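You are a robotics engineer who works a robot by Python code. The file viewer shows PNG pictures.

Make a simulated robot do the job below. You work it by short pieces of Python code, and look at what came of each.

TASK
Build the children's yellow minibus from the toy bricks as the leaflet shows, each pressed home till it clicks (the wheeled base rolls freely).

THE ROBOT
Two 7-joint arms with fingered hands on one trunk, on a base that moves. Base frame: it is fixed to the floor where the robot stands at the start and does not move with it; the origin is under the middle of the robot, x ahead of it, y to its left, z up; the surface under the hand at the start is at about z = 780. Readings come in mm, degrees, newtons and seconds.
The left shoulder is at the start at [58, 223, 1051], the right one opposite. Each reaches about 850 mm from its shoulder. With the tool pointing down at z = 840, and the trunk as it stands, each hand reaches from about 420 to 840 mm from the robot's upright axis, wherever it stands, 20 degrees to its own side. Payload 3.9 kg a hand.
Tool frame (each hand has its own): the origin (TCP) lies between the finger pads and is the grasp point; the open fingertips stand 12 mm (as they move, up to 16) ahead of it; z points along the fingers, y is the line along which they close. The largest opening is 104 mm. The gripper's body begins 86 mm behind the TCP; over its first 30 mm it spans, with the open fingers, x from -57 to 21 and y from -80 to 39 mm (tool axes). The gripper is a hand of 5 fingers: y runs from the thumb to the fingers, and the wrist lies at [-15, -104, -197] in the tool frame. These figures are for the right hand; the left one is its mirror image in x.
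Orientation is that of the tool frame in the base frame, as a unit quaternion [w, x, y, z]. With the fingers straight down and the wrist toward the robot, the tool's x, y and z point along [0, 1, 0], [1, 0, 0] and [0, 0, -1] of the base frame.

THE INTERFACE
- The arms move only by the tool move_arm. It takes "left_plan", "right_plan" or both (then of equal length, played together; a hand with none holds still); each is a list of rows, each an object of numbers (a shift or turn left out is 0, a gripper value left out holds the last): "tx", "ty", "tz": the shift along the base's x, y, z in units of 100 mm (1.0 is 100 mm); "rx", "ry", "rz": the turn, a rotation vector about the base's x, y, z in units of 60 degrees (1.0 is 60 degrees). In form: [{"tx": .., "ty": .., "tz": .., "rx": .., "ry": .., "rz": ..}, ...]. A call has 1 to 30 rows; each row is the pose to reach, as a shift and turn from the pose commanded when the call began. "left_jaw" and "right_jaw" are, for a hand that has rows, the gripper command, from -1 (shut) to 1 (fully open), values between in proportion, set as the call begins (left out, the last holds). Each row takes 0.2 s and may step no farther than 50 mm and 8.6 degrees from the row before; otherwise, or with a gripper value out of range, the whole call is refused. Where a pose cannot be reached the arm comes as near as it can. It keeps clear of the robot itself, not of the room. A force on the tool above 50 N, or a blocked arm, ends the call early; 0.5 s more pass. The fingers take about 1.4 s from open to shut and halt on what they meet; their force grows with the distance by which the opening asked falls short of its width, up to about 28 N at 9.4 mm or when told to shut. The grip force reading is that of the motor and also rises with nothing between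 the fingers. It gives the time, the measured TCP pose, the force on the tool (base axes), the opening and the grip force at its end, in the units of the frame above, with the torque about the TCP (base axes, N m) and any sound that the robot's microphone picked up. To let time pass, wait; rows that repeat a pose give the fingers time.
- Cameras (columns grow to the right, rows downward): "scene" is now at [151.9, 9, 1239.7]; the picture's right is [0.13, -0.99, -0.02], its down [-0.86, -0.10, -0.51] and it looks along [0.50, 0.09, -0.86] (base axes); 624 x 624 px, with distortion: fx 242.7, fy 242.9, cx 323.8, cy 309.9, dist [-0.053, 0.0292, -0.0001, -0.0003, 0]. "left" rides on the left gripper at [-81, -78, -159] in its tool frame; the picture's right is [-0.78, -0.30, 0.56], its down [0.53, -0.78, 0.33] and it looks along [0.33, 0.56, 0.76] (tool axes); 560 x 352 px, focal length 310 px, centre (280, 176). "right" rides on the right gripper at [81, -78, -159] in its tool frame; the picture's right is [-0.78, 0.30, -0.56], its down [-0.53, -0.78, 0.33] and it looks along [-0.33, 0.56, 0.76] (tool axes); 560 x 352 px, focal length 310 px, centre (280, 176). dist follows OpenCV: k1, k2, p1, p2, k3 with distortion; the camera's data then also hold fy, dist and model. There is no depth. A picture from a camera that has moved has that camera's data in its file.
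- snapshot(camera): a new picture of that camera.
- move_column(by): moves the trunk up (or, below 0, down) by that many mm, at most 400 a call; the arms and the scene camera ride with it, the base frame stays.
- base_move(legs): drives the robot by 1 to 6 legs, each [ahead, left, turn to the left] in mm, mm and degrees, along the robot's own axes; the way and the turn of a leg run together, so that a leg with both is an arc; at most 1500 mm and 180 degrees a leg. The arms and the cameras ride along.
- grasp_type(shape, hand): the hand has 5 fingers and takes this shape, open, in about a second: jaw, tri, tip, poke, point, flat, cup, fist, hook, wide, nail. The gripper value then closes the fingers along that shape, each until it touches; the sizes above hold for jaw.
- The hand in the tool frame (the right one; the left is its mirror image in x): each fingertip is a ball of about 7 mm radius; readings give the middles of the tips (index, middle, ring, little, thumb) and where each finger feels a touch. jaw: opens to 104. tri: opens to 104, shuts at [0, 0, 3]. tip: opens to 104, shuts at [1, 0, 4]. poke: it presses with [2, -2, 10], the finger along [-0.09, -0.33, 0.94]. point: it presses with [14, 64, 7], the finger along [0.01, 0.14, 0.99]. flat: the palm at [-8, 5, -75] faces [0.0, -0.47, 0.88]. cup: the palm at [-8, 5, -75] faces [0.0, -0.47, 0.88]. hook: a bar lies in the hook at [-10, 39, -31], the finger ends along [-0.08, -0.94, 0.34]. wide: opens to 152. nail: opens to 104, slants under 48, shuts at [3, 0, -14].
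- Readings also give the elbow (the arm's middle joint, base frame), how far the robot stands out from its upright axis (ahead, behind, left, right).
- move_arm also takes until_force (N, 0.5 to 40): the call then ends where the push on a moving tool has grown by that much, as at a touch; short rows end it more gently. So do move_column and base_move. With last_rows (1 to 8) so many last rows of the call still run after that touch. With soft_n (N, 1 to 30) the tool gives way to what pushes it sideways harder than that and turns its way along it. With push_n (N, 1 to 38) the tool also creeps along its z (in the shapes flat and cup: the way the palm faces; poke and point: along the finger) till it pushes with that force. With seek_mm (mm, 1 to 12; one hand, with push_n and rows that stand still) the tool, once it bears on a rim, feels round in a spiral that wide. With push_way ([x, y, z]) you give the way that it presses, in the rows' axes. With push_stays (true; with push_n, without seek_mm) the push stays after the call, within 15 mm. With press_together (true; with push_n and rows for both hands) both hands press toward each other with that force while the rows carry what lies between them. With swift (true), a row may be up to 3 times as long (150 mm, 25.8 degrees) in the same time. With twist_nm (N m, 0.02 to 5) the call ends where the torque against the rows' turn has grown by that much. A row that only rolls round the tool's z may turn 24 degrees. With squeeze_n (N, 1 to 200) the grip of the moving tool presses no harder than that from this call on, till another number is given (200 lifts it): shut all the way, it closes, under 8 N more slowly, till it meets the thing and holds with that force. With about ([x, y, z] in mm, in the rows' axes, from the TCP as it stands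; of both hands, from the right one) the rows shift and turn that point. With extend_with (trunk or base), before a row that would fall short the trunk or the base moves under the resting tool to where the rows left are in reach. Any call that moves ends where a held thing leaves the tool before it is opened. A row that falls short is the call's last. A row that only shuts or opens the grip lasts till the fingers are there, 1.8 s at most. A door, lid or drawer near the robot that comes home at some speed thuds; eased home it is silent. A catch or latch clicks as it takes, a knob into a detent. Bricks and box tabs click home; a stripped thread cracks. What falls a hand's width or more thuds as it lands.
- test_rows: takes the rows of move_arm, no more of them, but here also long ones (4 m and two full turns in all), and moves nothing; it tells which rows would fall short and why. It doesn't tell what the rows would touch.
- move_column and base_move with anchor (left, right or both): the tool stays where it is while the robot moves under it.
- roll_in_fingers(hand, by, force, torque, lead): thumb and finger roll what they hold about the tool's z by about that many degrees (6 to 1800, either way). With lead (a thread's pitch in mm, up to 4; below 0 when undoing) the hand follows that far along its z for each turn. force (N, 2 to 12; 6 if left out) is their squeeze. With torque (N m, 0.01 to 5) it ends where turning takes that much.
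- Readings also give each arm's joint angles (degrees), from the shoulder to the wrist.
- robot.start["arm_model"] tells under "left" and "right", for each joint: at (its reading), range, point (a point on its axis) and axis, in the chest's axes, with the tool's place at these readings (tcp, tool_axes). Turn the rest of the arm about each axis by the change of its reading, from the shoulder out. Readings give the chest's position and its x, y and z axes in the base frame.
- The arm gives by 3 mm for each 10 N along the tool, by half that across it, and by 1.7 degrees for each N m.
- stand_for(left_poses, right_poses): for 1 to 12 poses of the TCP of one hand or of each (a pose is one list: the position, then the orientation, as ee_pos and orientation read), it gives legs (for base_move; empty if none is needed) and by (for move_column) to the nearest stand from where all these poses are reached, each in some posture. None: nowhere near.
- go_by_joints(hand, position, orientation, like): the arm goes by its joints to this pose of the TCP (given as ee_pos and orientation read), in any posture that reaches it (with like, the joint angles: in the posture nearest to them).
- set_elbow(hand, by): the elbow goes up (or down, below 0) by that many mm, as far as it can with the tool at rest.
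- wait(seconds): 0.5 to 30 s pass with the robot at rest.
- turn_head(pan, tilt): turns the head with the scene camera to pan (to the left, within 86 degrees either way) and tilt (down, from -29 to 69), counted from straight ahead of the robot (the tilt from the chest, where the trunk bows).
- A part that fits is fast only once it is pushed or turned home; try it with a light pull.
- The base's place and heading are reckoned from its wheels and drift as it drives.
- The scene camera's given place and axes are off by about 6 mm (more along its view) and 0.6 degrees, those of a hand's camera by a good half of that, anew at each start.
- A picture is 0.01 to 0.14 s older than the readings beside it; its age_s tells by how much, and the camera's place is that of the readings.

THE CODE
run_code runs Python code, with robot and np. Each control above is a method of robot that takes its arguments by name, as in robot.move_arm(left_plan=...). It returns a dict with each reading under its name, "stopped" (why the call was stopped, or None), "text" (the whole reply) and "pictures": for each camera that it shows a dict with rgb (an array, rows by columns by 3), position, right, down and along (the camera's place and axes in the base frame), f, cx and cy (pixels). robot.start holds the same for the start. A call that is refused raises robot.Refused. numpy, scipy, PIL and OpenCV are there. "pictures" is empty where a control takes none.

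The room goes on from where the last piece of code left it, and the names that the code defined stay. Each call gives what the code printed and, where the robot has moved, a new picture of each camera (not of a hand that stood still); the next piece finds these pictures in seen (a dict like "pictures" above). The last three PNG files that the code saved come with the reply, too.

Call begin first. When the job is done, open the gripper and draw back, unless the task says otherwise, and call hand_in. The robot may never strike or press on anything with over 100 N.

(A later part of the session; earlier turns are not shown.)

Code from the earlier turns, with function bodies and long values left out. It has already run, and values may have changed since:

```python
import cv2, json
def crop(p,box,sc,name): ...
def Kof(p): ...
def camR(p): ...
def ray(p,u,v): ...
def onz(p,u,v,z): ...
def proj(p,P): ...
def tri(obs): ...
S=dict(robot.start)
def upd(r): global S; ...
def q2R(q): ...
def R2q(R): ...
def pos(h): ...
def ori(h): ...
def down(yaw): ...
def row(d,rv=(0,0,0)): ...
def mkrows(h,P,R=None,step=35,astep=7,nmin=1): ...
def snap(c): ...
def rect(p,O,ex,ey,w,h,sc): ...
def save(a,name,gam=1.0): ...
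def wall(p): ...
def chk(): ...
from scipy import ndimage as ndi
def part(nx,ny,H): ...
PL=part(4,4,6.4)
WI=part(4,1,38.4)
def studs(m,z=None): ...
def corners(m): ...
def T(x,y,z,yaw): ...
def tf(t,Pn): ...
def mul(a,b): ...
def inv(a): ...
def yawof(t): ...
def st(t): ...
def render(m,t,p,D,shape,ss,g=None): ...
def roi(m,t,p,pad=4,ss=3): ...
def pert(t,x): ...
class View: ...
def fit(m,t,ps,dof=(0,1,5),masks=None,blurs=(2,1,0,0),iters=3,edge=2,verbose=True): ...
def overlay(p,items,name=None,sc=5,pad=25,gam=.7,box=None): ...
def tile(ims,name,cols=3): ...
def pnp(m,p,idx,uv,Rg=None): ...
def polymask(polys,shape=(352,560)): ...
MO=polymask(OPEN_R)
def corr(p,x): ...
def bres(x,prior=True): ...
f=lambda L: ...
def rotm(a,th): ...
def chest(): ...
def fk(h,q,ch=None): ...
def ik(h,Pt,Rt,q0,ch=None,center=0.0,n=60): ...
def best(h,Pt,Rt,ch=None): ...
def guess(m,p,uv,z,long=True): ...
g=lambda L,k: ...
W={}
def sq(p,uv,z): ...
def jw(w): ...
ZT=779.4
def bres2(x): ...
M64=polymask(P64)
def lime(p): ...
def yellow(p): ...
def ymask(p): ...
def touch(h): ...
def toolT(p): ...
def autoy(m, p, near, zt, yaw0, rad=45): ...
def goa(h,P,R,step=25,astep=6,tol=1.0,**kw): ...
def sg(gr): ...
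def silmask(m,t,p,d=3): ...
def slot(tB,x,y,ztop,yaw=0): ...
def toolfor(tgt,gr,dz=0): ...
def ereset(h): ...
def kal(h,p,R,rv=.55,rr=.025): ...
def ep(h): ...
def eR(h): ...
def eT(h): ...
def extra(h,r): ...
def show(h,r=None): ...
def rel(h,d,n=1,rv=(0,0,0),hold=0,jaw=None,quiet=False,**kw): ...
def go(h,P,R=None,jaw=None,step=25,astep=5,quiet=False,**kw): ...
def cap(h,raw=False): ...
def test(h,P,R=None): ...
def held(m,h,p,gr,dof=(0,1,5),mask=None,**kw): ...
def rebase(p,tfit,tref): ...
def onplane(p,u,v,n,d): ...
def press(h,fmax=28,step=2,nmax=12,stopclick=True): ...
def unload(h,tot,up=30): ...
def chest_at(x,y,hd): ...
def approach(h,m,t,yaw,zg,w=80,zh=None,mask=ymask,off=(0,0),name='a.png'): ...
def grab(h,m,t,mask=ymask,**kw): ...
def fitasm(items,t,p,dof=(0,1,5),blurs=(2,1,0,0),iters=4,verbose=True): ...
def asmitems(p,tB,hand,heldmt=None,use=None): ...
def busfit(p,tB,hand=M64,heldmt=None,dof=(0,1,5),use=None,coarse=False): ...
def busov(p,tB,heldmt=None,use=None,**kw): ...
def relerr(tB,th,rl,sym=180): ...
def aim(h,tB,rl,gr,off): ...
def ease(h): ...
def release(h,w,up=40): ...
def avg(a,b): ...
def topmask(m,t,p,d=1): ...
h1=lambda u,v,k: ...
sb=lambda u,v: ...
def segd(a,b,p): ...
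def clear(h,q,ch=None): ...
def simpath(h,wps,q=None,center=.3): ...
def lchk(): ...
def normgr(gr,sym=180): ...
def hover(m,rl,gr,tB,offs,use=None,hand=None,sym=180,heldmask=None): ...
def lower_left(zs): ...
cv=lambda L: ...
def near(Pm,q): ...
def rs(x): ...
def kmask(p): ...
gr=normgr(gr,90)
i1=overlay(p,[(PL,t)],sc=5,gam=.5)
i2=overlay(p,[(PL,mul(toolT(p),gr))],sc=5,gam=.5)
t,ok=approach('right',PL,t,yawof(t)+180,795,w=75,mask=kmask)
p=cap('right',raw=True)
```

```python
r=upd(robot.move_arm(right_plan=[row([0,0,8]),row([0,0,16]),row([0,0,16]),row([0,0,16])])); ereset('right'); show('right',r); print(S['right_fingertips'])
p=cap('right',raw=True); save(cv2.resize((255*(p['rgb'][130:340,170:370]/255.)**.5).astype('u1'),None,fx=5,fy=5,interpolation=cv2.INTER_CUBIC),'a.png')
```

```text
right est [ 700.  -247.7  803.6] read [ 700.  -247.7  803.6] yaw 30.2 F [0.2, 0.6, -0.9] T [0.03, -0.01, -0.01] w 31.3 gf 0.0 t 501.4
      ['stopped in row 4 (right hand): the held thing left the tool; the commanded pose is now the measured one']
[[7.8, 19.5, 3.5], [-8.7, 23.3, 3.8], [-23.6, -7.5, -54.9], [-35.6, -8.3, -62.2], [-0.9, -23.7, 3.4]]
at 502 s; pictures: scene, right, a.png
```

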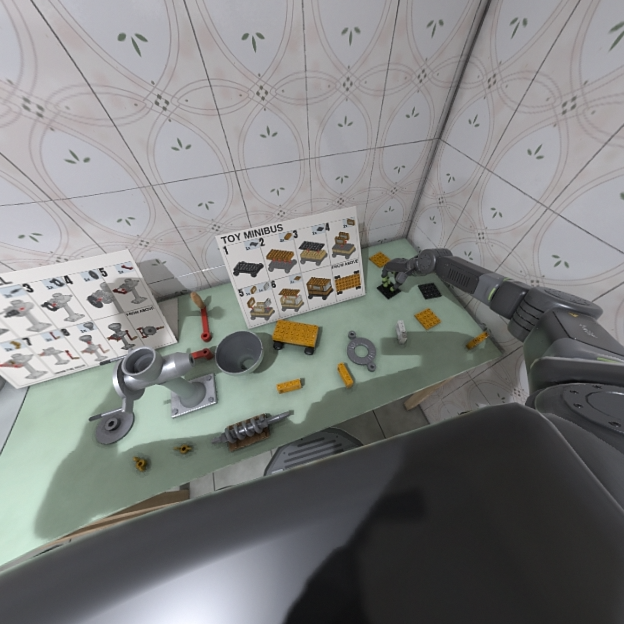

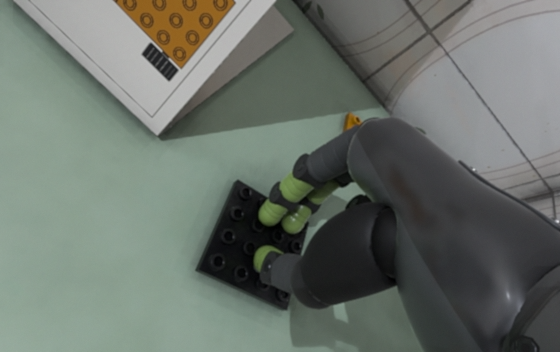

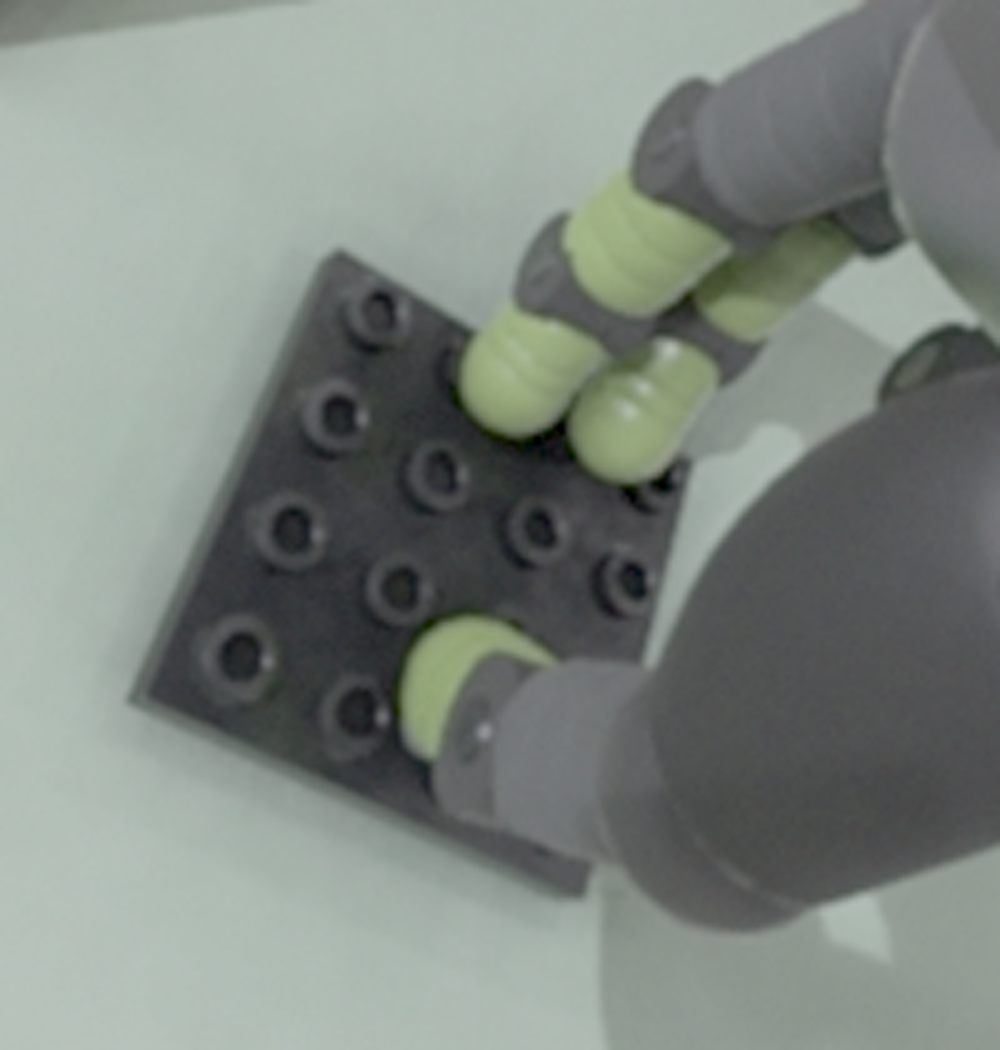

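```python
rel('right',[0,0,30],n=5,jaw=jw(75),hold=2)
upd(robot.grasp_type(shape='nail',hand='right')); print(S['right_fingertips'],S['right_grip_width'])
for w in (76,64,56,44,30,76):
    rel('right',[0,0,0],hold=2,jaw=jw(w),quiet=True); print(w,S['right_grip_width'],S['right_fingertips'])
p=cap('right'); t=fit(PL,t,p,masks=[kmask(p)],blurs=(3,2,1,0,0))
t,ok=approach('right',PL,t,yawof(t)+180,795,w=76,mask=kmask)
rel('right',[0,0,-9],n=10,until_force=2.5); print(S['right_fingertips'])
rel('right',[0,0,0],hold=5,push_n=4); print(S['right_fingertips'])
```

```text
right est [ 699.78 -247.07  833.42] read [ 699.2 -247.   832.4] yaw 30.2 F [-0.5, 0.7, -0.5] T [-0.01, 0.01, 0.0] w 78.0 gf 0.0 t 504.1
[[-0.5, 56.5, 2.7], [-9.1, -3.1, -42.5], [-24.9, -7.2, -54.5], [-35.6, -8.3, -62.2], [0.7, -59.1, 1.6]] 96.0
76 74.2 [[0.2, 45.3, 3.7], [-8.9, -3.8, -47.7], [-24.9, -7.2, -54.5], [-35.6, -8.3, -62.2], [-0.5, -45.5, 2.8]]
64 64.3 [[0.2, 39.6, -1.1], [-8.9, -3.8, -47.7], [-24.9, -7.2, -54.5], [-36.5, -8.0, -60.9], [-0.1, -40.3, -1.8]]
56 56.2 [[-0.1, 34.8, -8.5], [-8.9, -3.8, -47.7], [-24.9, -7.2, -54.5], [-36.5, -8.5, -61.4], [-0.3, -35.7, -7.6]]
44 44.5 [[1.6, 30.1, -13.6], [-8.9, -3.8, -47.7], [-24.9, -7.2, -54.5], [-36.5, -8.5, -61.4], [1.3, -30.4, -15.3]]
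30 30.9 [[2.0, 22.3, -14.0], [-8.9, -3.8, -47.7], [-24.9, -7.2, -54.5], [-36.4, -7.9, -61.6], [2.0, -23.2, -14.2]]
76 75.1 [[0.0, 44.8, 4.2], [-8.9, -3.8, -47.7], [-24.9, -7.2, -54.5], [-36.4, -7.9, -61.6], [-0.3, -45.7, 3.0]]
fit p=[ 697.2  -248.54  785.8 ] yaw=-148.17 up=[ 0. -0.] q ['0.94']
right est [ 696.98 -248.43  814.37] read [ 696.3 -248.1  814.6] yaw 31.8 F [-0.2, -0.1, -0.9] T [0.01, -0.03, -0.01] w 75.1 gf 0.1 t 515.5
fit p=[ 696.33 -248.72  785.8 ] yaw=-148.14 up=[ 0. -0.] q ['0.92']
right est [ 696.68 -248.76  795.  ] read [ 698.  -248.9  795. ] yaw 31.9 F [0.5, 0.6, 1.0] T [0.01, -0.04, 0.01] w 75.1 gf 0.0 t 518.3
fit p=[ 696.3  -249.17  785.8 ] yaw=-148.18 up=[ 0. -0.] q ['0.88']
in tool: p=[-0.03 -0.34  8.83] xaxis=[ 0. -1. -0.] up=[0.07 0.03]
right est [ 696.61 -249.03  789.9 ] read [ 696.8 -249.3  789.9] yaw 31.9 F [0.4, 0.1, 1.1] T [-0.03, 0.02, -0.01] w 75.2 gf 0.1 t 520.4
      ["stopped in row 8 (right hand): the force on the tool changed by as much as was asked; the commanded pose now lies on the row's line, as far along as the tool got", 'right_touch: [-, -, -, -, [3.7, -51.8, 11.5]]']
[[0.0, 44.8, 4.2], [-8.9, -3.8, -47.7], [-24.9, -7.2, -54.5], [-36.4, -7.9, -61.6], [-0.3, -45.7, 3.0]]
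right est [ 696.44 -248.68  790.8 ] read [ 696.2 -248.2  790.8] yaw 31.8 F [0.2, -0.7, 4.6] T [0.0, 0.05, 0.03] w 79.2 gf 11.4 t 522.2
      ['right_touch: [[2.6, 50.4, 10.9], -, -, -, [3.6, -51.7, 11.2]]']
[[1.0, 46.2, 3.7], [-8.9, -3.8, -47.7], [-24.9, -7.2, -54.5], [-36.4, -7.9, -61.6], [-0.3, -45.7, 3.0]]
at 522 s; pictures: scene, right, a.png
```

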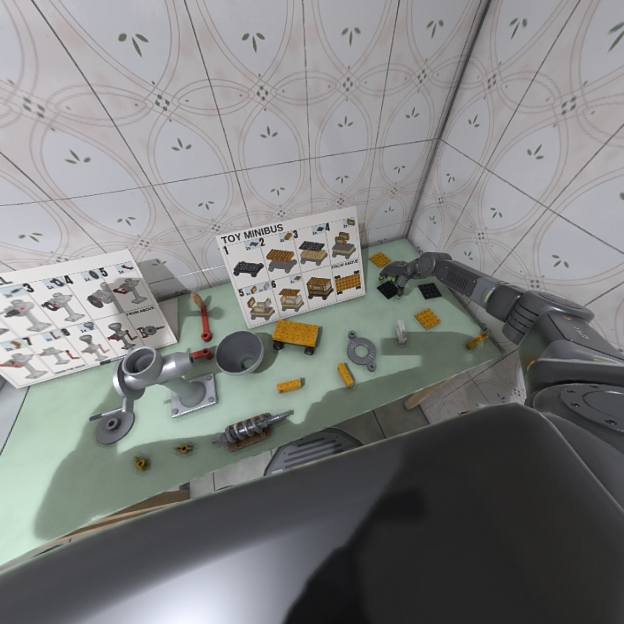

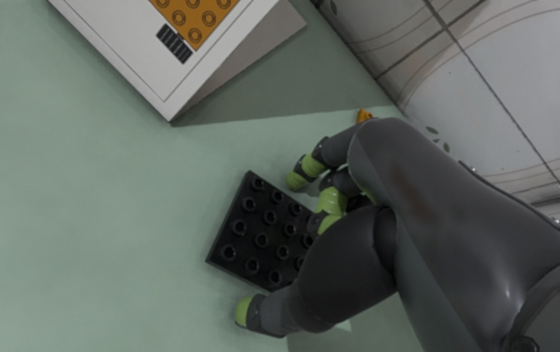

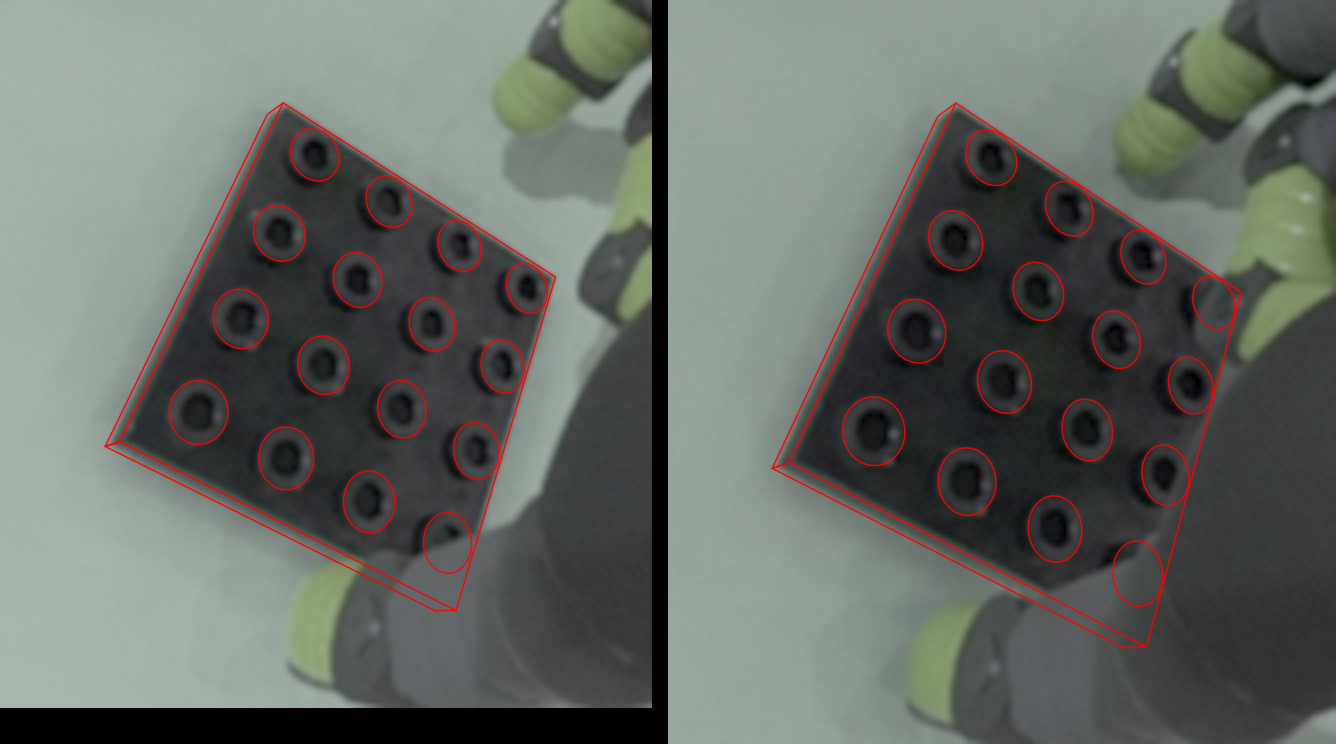

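```python
rel('right',[0,0,35],n=7)
upd(robot.grasp_type(shape='tip',hand='right')); print(S['right_fingertips'],S['right_grip_width'])
for w in (60,72):
    rel('right',[0,0,0],hold=2,jaw=jw(w),quiet=True); print(w,S['right_grip_width'],S['right_fingertips'])
p=cap('right'); t=fit(PL,t,p,masks=[kmask(p)],blurs=(3,2,1,0,0))
t,ok=approach('right',PL,t,yawof(t)+180,795,w=72,mask=kmask)
rel('right',[0,0,-9],n=10,until_force=2); print(S['right_fingertips'])
rel('right',[0,0,0],hold=5,push_n=3); print(S['right_fingertips'])
rel('right',[0,0,0],hold=6,push_n=3,jaw=-1,squeeze_n=3); print(S['right_fingertips'])
p=cap('right',raw=True); i1=overlay(p,[(PL,t)],sc=5,gam=.5)
r=rel('right',[0,0,14],n=7,hold=2); print(S['right_fingertips'])
p=cap('right',raw=True); i2=overlay(p,[(PL,t)],sc=5,gam=.5); tile([i1,i2],'a.png')
```

```text
right est [ 695.6 -250.9  799.9] read [ 695.6 -250.9  799.9] yaw 31.7 F [0.1, -0.4, 0.1] T [0.03, 0.0, -0.01] w 78.5 gf 0.0 t 523.4
      ['stopped in row 4 (right hand): the held thing left the tool; the commanded pose is now the measured one']
[[0.2, 57.7, 2.0], [-8.9, -3.8, -47.7], [-25.4, -7.6, -55.2], [-36.4, -7.9, -61.6], [-0.6, -59.2, 1.4]] 92.7
60 62.4 [[-0.1, 37.3, 3.0], [-8.9, -3.8, -47.7], [-25.4, -7.6, -55.2], [-36.4, -7.9, -61.6], [0.2, -37.5, 3.2]]
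72 75.5 [[-0.3, 43.2, 4.2], [-8.9, -3.8, -47.7], [-25.4, -7.6, -55.2], [-36.4, -7.9, -61.6], [-0.5, -43.8, 3.3]]
fit p=[ 695.79 -249.25  785.8 ] yaw=-147.98 up=[ 0. -0.] q ['0.90']
right est [ 695.64 -249.41  814.3 ] read [ 695.3 -249.8  814.3] yaw 32.0 F [0.4, 0.0, 0.0] T [0.02, -0.01, 0.05] w 75.5 gf 0.1 t 529.5
fit p=[ 695.02 -249.51  785.8 ] yaw=-147.84 up=[ 0. -0.] q ['0.92']
right est [ 695.3  -249.58  795.33] read [ 696.3 -249.8  796.5] yaw 32.2 F [-0.4, -0.3, 0.1] T [-0.05, 0.0, -0.01] w 75.5 gf 0.0 t 531.8
fit p=[ 695.4  -248.61  785.8 ] yaw=-148.29 up=[ 0. -0.] q ['0.89']
in tool: p=[0.84 0.64 9.56] xaxis=[ 0.01 -1.    0.  ] up=[-0.12 -0.1 ]
right est [ 695.25 -249.63  792.  ] read [ 695.  -249.6  792. ] yaw 32.3 F [0.0, -0.1, 0.0] T [-0.02, -0.07, 0.02] w 75.5 gf 0.0 t 533.8
      ["stopped in row 7 (right hand): the force on the tool changed by as much as was asked; the commanded pose now lies on the row's line, as far along as the tool got", 'right_touch: [[2.4, 47.8, 12.1], -, -, -, -]']
[[-0.3, 43.2, 4.2], [-8.9, -3.8, -47.7], [-25.4, -7.6, -55.2], [-36.4, -7.9, -61.6], [-0.5, -43.8, 3.3]]
right est [ 695.49 -249.15  792.6 ] read [ 695.8 -248.5  792.6] yaw 32.3 F [-0.5, -0.1, 3.2] T [0.09, -0.11, 0.02] w 76.0 gf 0.0 t 535.2
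      ['right_touch: [[3.7, 47.7, 11.6], -, -, -, -]']
[[-0.3, 43.2, 4.2], [-8.9, -3.8, -47.7], [-25.4, -7.6, -55.2], [-36.4, -7.9, -61.6], [-0.5, -43.8, 3.3]]
right est [ 695.89 -248.73  792.8 ] read [ 696.3 -248.3  792.8] yaw 32.3 F [-0.7, -0.1, 3.4] T [0.0, -0.05, -0.02] w 60.7 gf 3.2 t 537.2
      ['right_touch: [[1.0, 36.4, 7.8], -, -, -, [0.5, -34.6, 7.3]]']
[[0.0, 36.7, 3.3], [-9.0, -4.2, -50.7], [-25.3, -7.1, -59.1], [-36.5, -8.0, -65.3], [-0.1, -38.5, 3.1]]
right est [ 694.8 -249.7  801.7] read [ 694.8 -249.7  801.7] yaw 32.4 F [-0.7, 0.0, 0.8] T [0.0, -0.01, 0.0] w 29.7 gf 0.0 t 539.2
      ['stopped in row 8 (right hand): the held thing left the tool; the commanded pose is now the measured one', 'right_touch: [-, -, -, -, [-1.0, -25.8, 11.1]]']
[[1.0, 20.5, 4.2], [-8.8, -3.7, -46.2], [-25.3, -6.9, -55.1], [-36.4, -8.2, -62.4], [0.4, -22.5, 3.3]]
at 540 s; pictures: scene, right, a.png
```

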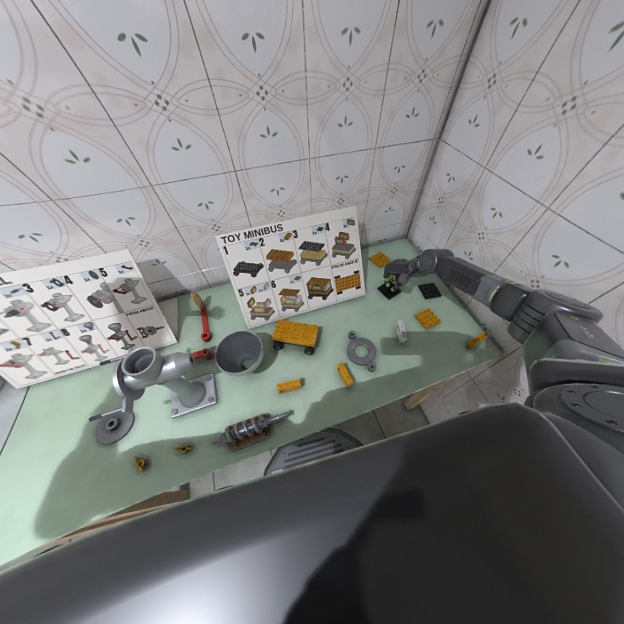

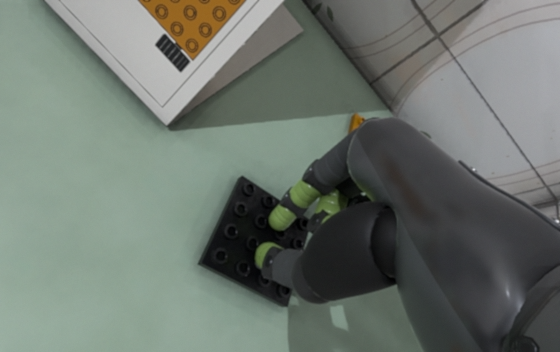

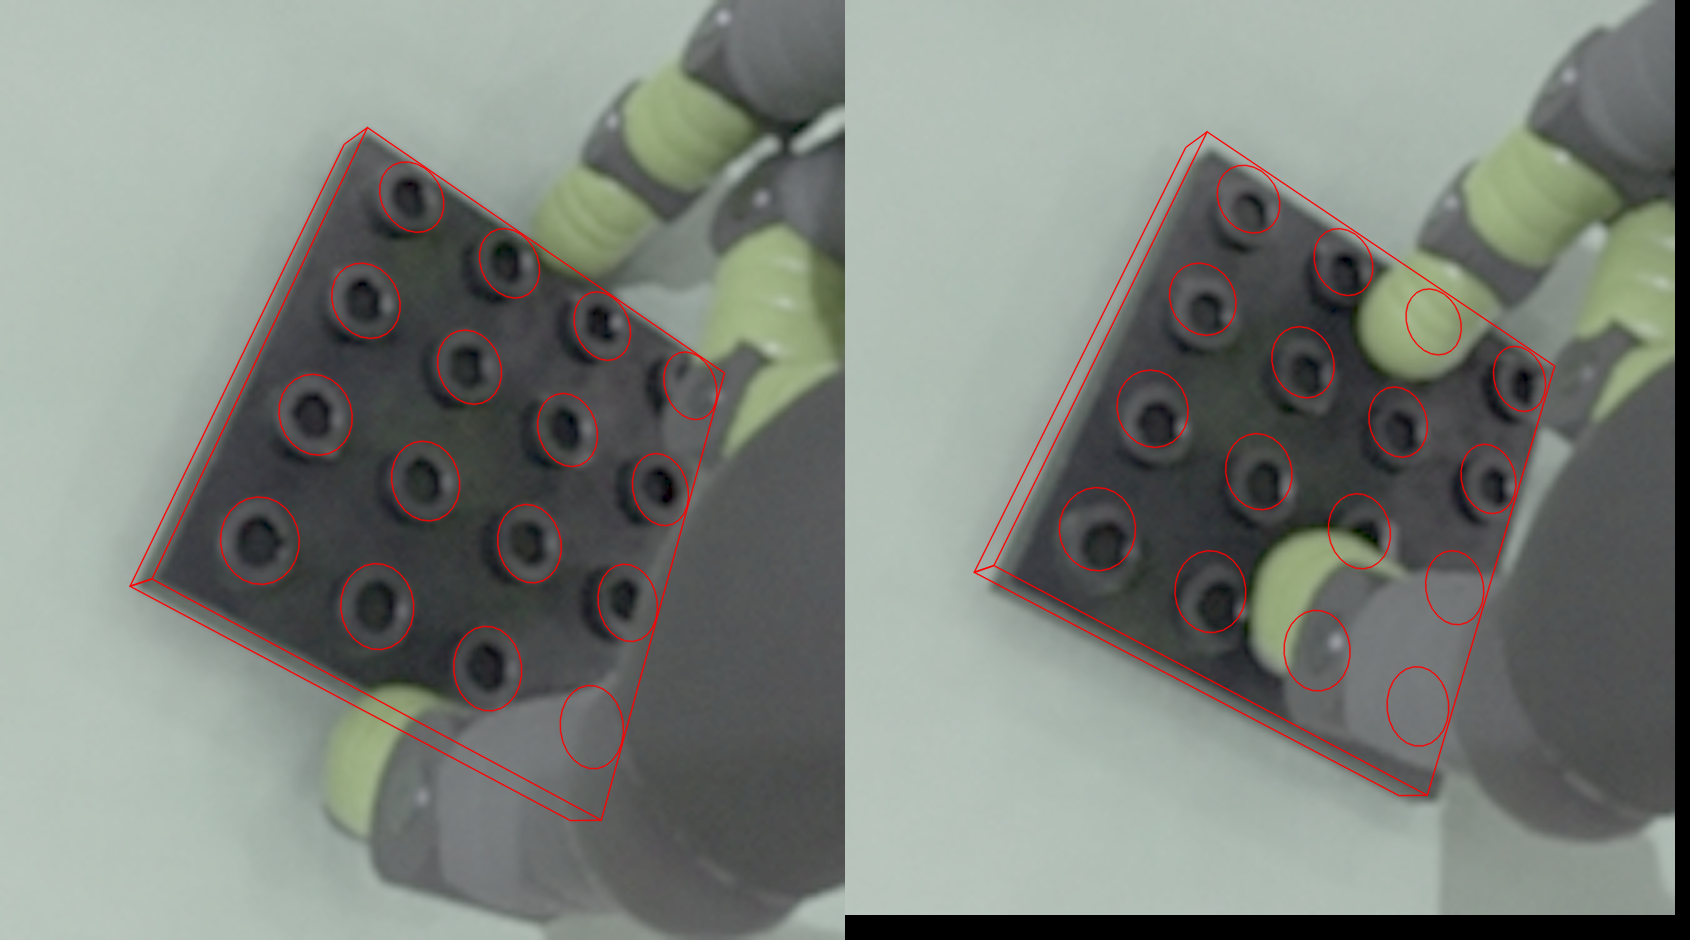

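```python
rel('right',[0,0,50],n=8,jaw=jw(80))
upd(robot.grasp_type(shape='tri',hand='right')); rel('right',[0,0,0],hold=2,jaw=jw(80),squeeze_n=200,quiet=True)
p=cap('right'); W['bp2']=fit(PL,t,p,masks=[kmask(p)],blurs=(3,2,1,0,0))
TA=16.5; U=np.array([np.cos(np.radians(TA)),np.sin(np.radians(TA)),0]); Vv=np.array([-U[1],U[0],0])
def uvz(u,v,z): return U*u+Vv*v+[0,0,z]
def touv(Pt): return np.array([Pt@U,Pt@Vv,Pt[2]])
for k,t_ in W.items(): print(k,touv(t_[0]),'%.1f'%(yawof(t_)-TA))
cp,cR=chest()
for back in (0,100):
  ch=(cp-U*back,cR)
  for v in (-300,-380,-450):
    for u,yw in ((229,-73.5),(229,106.5),(250,16.5)):
        q,e,mg,el=best('right',uvz(u,v,787),down(yw),ch); print(back,v,yw,q.round(),'err %.1f margin %.0f'%(e,mg),el.round(),'wall %.0f'%wall(el))
go('right',[560,-300,920],down(16),step=20)
go('right',uvz(290,-400,890),down(16.5),step=15); chk(); print(S['right_joint angles'])
EV=[cap('right')]; crop(EV[0],(0,0,560,352),2.5,'a.png')
```

```text
right est [ 695.19 -249.93  851.75] read [ 695.1 -250.2  851.4] yaw 32.4 F [-0.3, -0.6, 0.9] T [-0.01, -0.01, 0.0] w 82.4 gf 0.1 t 542.3
fit p=[ 695.97 -249.14  785.8 ] yaw=-145.63 up=[ 0. -0.] q ['0.94']
bp2 [ 596.55 -436.55  785.8 ] -162.1
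bp1 [ 537.01 -578.24  785.5 ] -187.7
b2 [ 678.05 -580.05  798.7 ] -54.3
b3 [ 720.54 -395.79  798.7 ] 17.9
yp2 [ 748.28 -476.85  785.5 ] -162.5
b1 [ 348.45 -446.29  798.6 ] -83.3
yp1 [ 437.3  -503.12  785.8 ] 8.1
ww [ 416.46 -383.41  817.8 ] -18.4
b4 [ 361.1  -146.79  798.6 ] -161.4
w3 [ 350.63 -163.8   817.8 ] -173.2
0 -300 -73.5 [-34.  -2.  -6. 127. -42. -92.  87.] err 0.0 margin 17 [ -31. -209.  984.] wall 452
0 -300 106.5 [  5.  79. -59. 114. 103. -35. -90.] err 0.0 margin 30 [ 219. -496. 1192.] wall 106
0 -300 16.5 [ -7.  76. -65. 129. -26. -50.  97.] err 0.0 margin 15 [ 198. -496. 1172.] wall 112
0 -380 -73.5 [-32.   1.   9. 126. -30. -87.  79.] err 0.0 margin 18 [ -18. -233.  980.] wall 426
0 -380 106.5 [  -4.   84.  -50.  103.  123.  -41. -113.] err 0.0 margin 41 [ 213. -503. 1218.] wall 101
0 -380 16.5 [ -4.  87. -69. 122. -34. -37. 114.] err 0.0 margin 22 [ 208. -506. 1232.] wall 99
0 -450 -73.5 [-29.   4.  21. 122. -21. -83.  70.] err 0.0 margin 22 [   1. -246.  972.] wall 407
0 -450 106.5 [ -26.   82.  -23.   91.  128.  -53. -123.] err 0.0 margin 36 [ 197. -506. 1212.] wall 103
0 -450 16.5 [  3.  92. -76. 113. -50. -27. 133.] err 0.0 margin 31 [ 209. -508. 1262.] wall 98
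100 -300 -73.5 [-15.  -5.  -4. 115. -44. -97.  81.] err 0.0 margin 18 [ -31. -199.  947.] wall 462
100 -300 106.5 [ 14.  66. -50. 101.  99. -52. -85.] err 0.0 margin 43 [ 148. -493. 1128.] wall 129
100 -300 16.5 [  8.  69. -61. 121.  -3. -47.  78.] err 0.0 margin 23 [ 128. -503. 1135.] wall 125
100 -380 -73.5 [-13.  -1.   8. 114. -35. -92.  74.] err 0.0 margin 22 [ -16. -226.  944.] wall 432
100 -380 106.5 [  4.  67. -35.  90. 106. -62. -99.] err 0.0 margin 53 [ 128. -501. 1130.] wall 127
100 -380 16.5 [  8.  79. -62. 115.  -2. -32.  83.] err 0.0 margin 29 [ 125. -523. 1188.] wall 107
100 -450 -73.5 [-10.   3.  18. 111. -28. -88.  67.] err 0.0 margin 26 [   4. -250.  943.] wall 403
100 -450 106.5 [   2.   64.  -24.   78.  106.  -73. -109.] err 0.0 margin 42 [ 122. -497. 1119.] wall 133
100 -450 16.5 [  7.  84. -62. 106.  -4. -19.  87.] err 0.0 margin 38 [ 123. -530. 1217.] wall 101
right est [ 559.16 -300.06  920.45] read [ 558.5 -300.1  920.8] yaw 16.1 F [0.5, 0.1, -1.0] T [0.01, -0.02, -0.02] w 83.6 gf 0.1 t 547.1
right est [ 392.4  -301.96  889.41] read [ 392.9 -302.5  889. ] yaw 16.4 F [-0.5, -0.3, 0.8] T [-0.01, 0.02, 0.01] w 83.6 gf 0.0 t 550.6
  elbow [183.4, -511.1, 1311.8] wall 102
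[28.5, 102.2, -84.4, 133.2, -6.2, -29.0, 93.4]
at 551 s; pictures: scene, right, a.png
```

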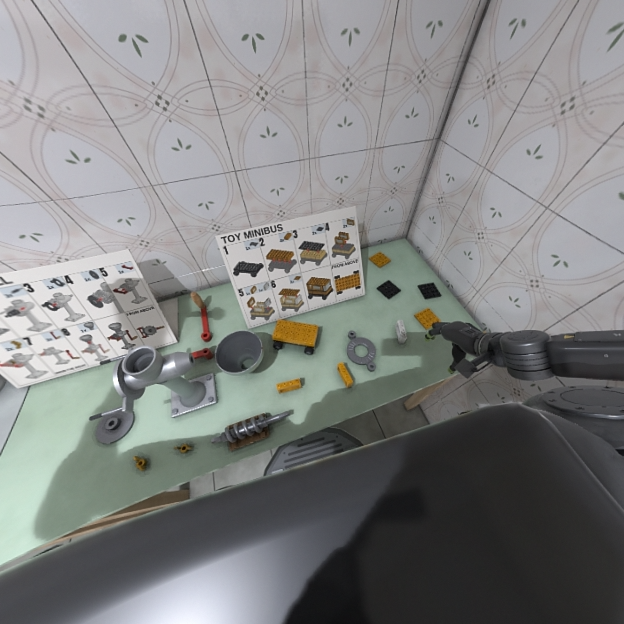

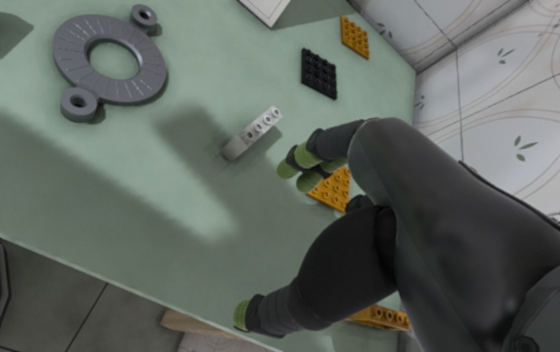

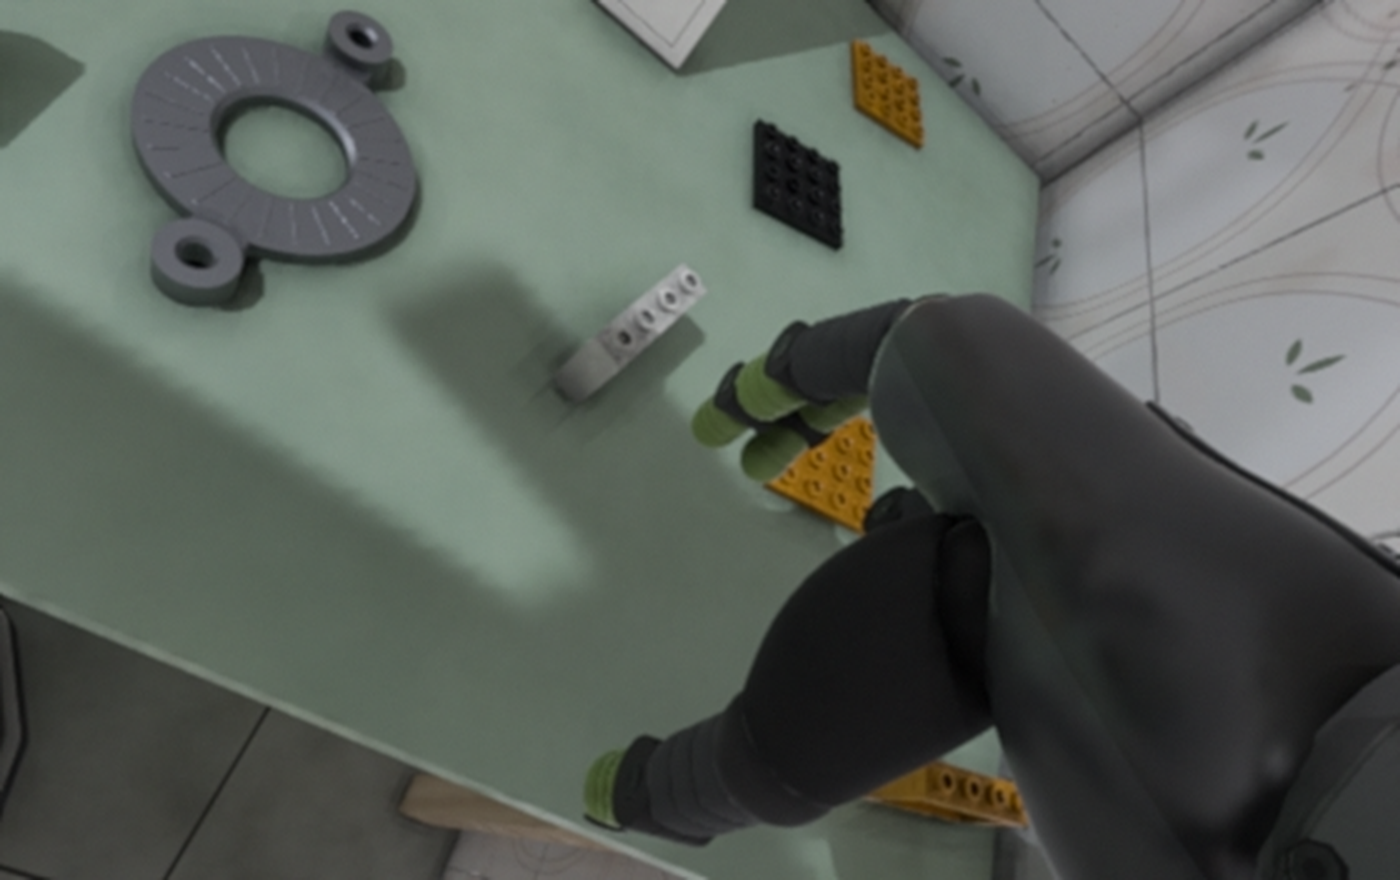

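```python
for u,v in ((0,237),(80,271),(160,305),(280,351)): print(touv(onz(EV[0],u,v,ZT)))
go('right',[490,-270,885],down(0),step=12); chk()
p=cap('right'); t=fit(WI,(W['ww'][0]+[1,3,0],W['ww'][1]),p,masks=[kmask(p)],blurs=(4,3,2,1,0,0))
t,ok=approach('right',WI,t,yawof(t),808,w=82,mask=kmask,name='b.png')
if ok:
    t,gr,p=grab('right',WI,t,mask=kmask,squeeze_n=16); gr=normgr(gr); i1=overlay(p,[(WI,t)],sc=5)
    rel('right',[0,0,15],n=5)
    p=cap('right'); th,gr2=held(WI,'right',p,gr,mask=kmask(p),dof=range(6)); i2=overlay(p,[(WI,mul(toolT(p),gr))],sc=5); tile([i1,i2],'a.png')
```

```text
[ 240.05 -266.83  779.4 ]
[ 240.23 -319.    779.4 ]
[ 240.44 -381.19  779.4 ]
[ 244.56 -499.28  779.4 ]
right est [ 489.81 -269.57  884.95] read [ 489.6 -269.1  884.9] yaw 0.1 F [0.2, -0.7, 0.1] T [-0.02, 0.05, -0.02] w 83.6 gf 0.1 t 552.8
  elbow [237.0, -501.5, 1231.7] wall 96
fit p=[ 509.44 -247.36  817.8 ] yaw=-1.55 up=[ 0. -0.] q ['0.81']
right est [ 509.77 -247.37  846.55] read [ 510.6 -247.4  847.2] yaw -1.5 F [-0.7, -0.2, -0.5] T [0.03, 0.0, -0.01] w 83.6 gf 0.0 t 556.9
fit p=[ 509.32 -247.99  817.8 ] yaw=-0.77 up=[ 0. -0.] q ['0.62']
right est [ 509.29 -247.85  808.09] read [ 509.2 -247.4  808.4] yaw -0.8 F [0.2, 0.2, 0.0] T [-0.03, -0.01, 0.01] w 83.6 gf 0.0 t 560.5
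fit p=[ 508.97 -246.93  817.8 ] yaw=-1.25 up=[ 0. -0.] q ['0.66']
in tool: p=[ 0.75 -0.24 -9.66] xaxis=[-0.01  1.    0.  ] up=[0.06 0.03]
right est [ 509.21 -247.67  808.14] read [ 509.2 -247.3  808.5] yaw -0.8 F [0.0, 0.0, 0.7] T [0.02, -0.01, -0.03] w 56.8 gf 16.1 t 562.9
      ['right_touch: [[9.0, 28.0, 4.0], [-3.4, 24.3, 1.6], -, -, [-0.5, -34.3, 3.4]]']
[[8.7, 31.7, 3.8], [-9.1, 22.2, 1.7], [-24.7, -6.9, -58.0], [-36.8, -7.3, -63.7], [-1.3, -39.8, 3.1]]
in tool: p=[ 1.93 -4.66 -9.67] xaxis=[0.04 1.   0.  ] up=[0.06 0.03]
right est [ 509.49 -247.98  823.47] read [ 510.6 -249.2  824.8] yaw -0.8 F [-0.4, -1.0, 0.1] T [-0.01, 0.0, 0.0] w 48.9 gf 15.4 t 564.4
      ['right_touch: [[8.9, 27.6, 3.8], [-3.2, 25.4, -2.4], -, -, [0.3, -35.0, 2.4]]']
held in tool: p=[ 1.1  -2.39 -7.44] xaxis=[ 0.06  1.   -0.01] up=[-0.27 -0.49]
at 564 s; pictures: scene, right, b.png, a.png
```

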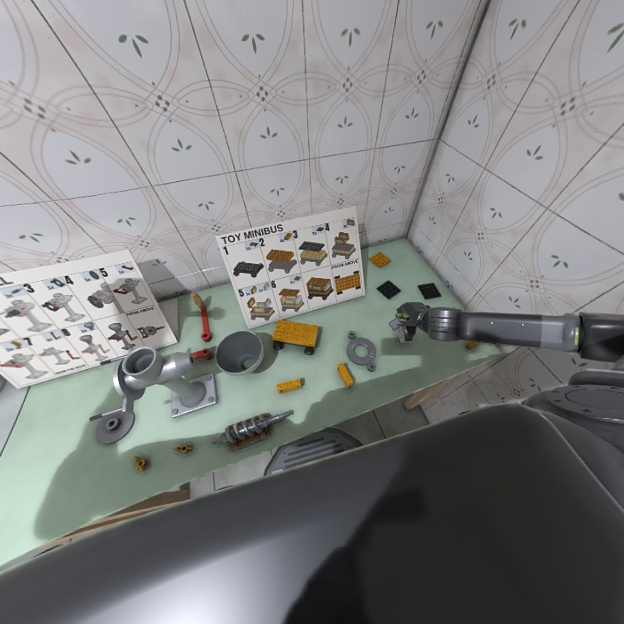

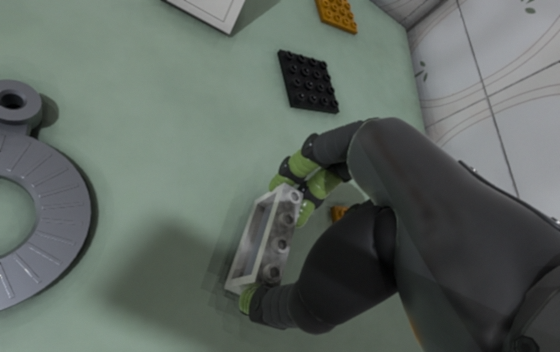

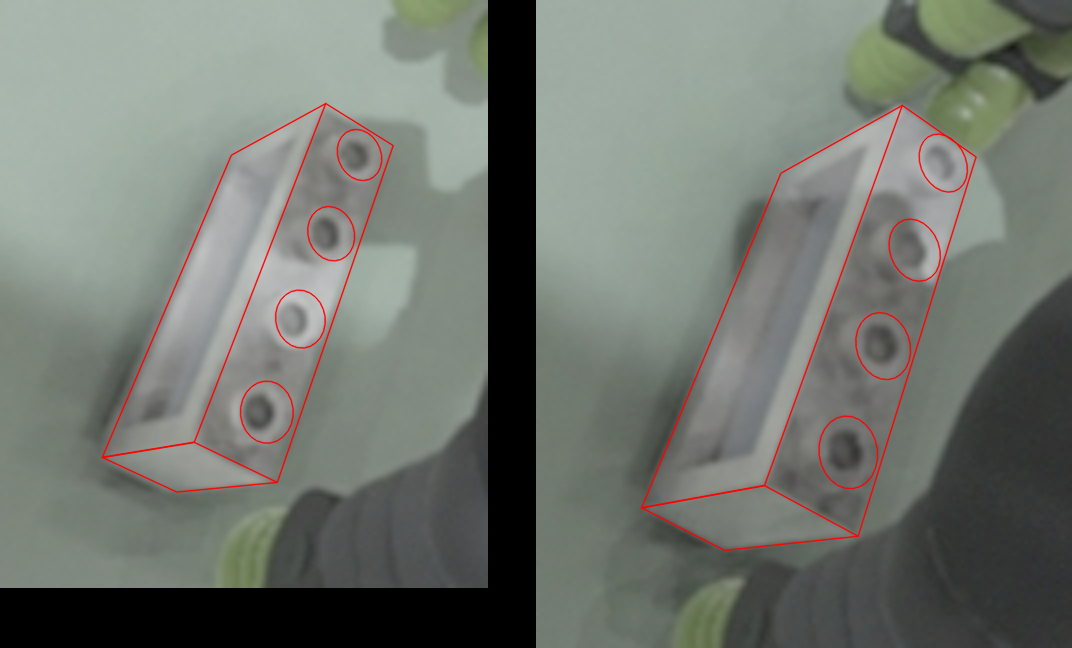

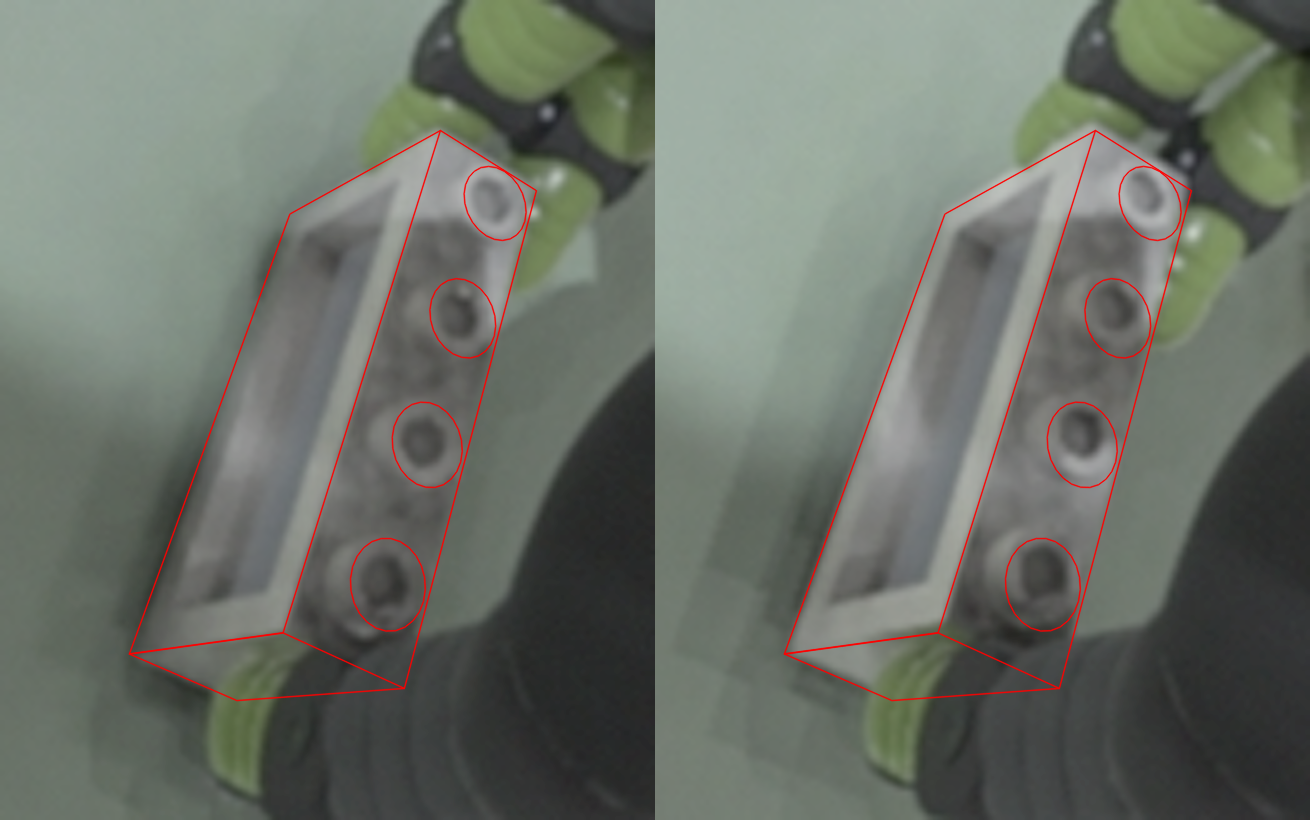

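```python
Pt=uvz(490,-325,823)
go('right',Pt,down(5),step=6,astep=2)
rel('right',[0,0,-10],n=4,until_force=2)
if not S['stopped']: rel('right',[0,0,-9],n=9,until_force=2)
for w in (56,64,72,84):
    rel('right',[0,0,0],hold=2,jaw=jw(w),quiet=True); print(w,S['right_grip_width'],touch('right'))
rel('right',[0,0,50],n=12,until_force=2)
p=cap('right'); t=T(Pt[0],Pt[1],ZT+38.4,3); t=fit(WI,t,p,masks=[kmask(p)],blurs=(4,3,2,1,0,0)); W['ww']=t; print(touv(t[0])); overlay(p,[(WI,t)],'a.png',sc=5)
```

```text
right est [ 561.59 -172.56  822.97] read [ 560.5 -172.8  822.9] yaw 5.0 F [0.1, -0.8, 0.2] T [-0.02, -0.02, 0.05] w 49.4 gf 15.8 t 568.7
      ['right_touch: [[9.4, 27.0, 4.2], [-2.6, 26.5, -3.5], -, -, [-0.5, -34.8, 3.1]]']
right est [ 561.54 -172.71  813.12] read [ 561.4 -173.1  813.5] yaw 4.9 F [0.5, 0.0, 0.1] T [0.0, -0.02, 0.0] w 49.4 gf 15.6 t 570.0
      ['right_touch: [[9.3, 28.1, 4.0], [-1.6, 26.1, -3.3], -, -, [0.1, -34.8, 3.1]]']
right est [ 561.22 -172.94  807.9 ] read [ 560.3 -173.6  807.9] yaw 4.9 F [-0.1, -0.7, 2.0] T [0.0, -0.01, -0.02] w 49.5 gf 15.7 t 572.0
      ["stopped in row 8 (right hand): the force on the tool changed by as much as was asked; the commanded pose now lies on the row's line, as far along as the tool got", 'right_touch: [[9.1, 28.2, 3.6], [-2.6, 25.0, -2.6], -, -, [0.3, -34.3, 2.5]]']
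56 55.9 ['right_touch: [[8.7, 30.6, 4.6], -, -, -, [0.5, -32.9, 2.5]]']
64 65.4 []
72 72.6 []
84 85.8 []
right est [ 561.08 -172.82  858.04] read [ 560.7 -172.5  858.2] yaw 4.9 F [0.2, 0.4, -1.1] T [-0.02, 0.02, -0.03] w 85.8 gf 0.0 t 579.7
fit p=[ 559.65 -170.37  817.8 ] yaw=9.65 up=[0. 0.] q ['0.75']
[ 488.21 -322.31  817.8 ]
at 580 s; pictures: scene, right, a.png
```

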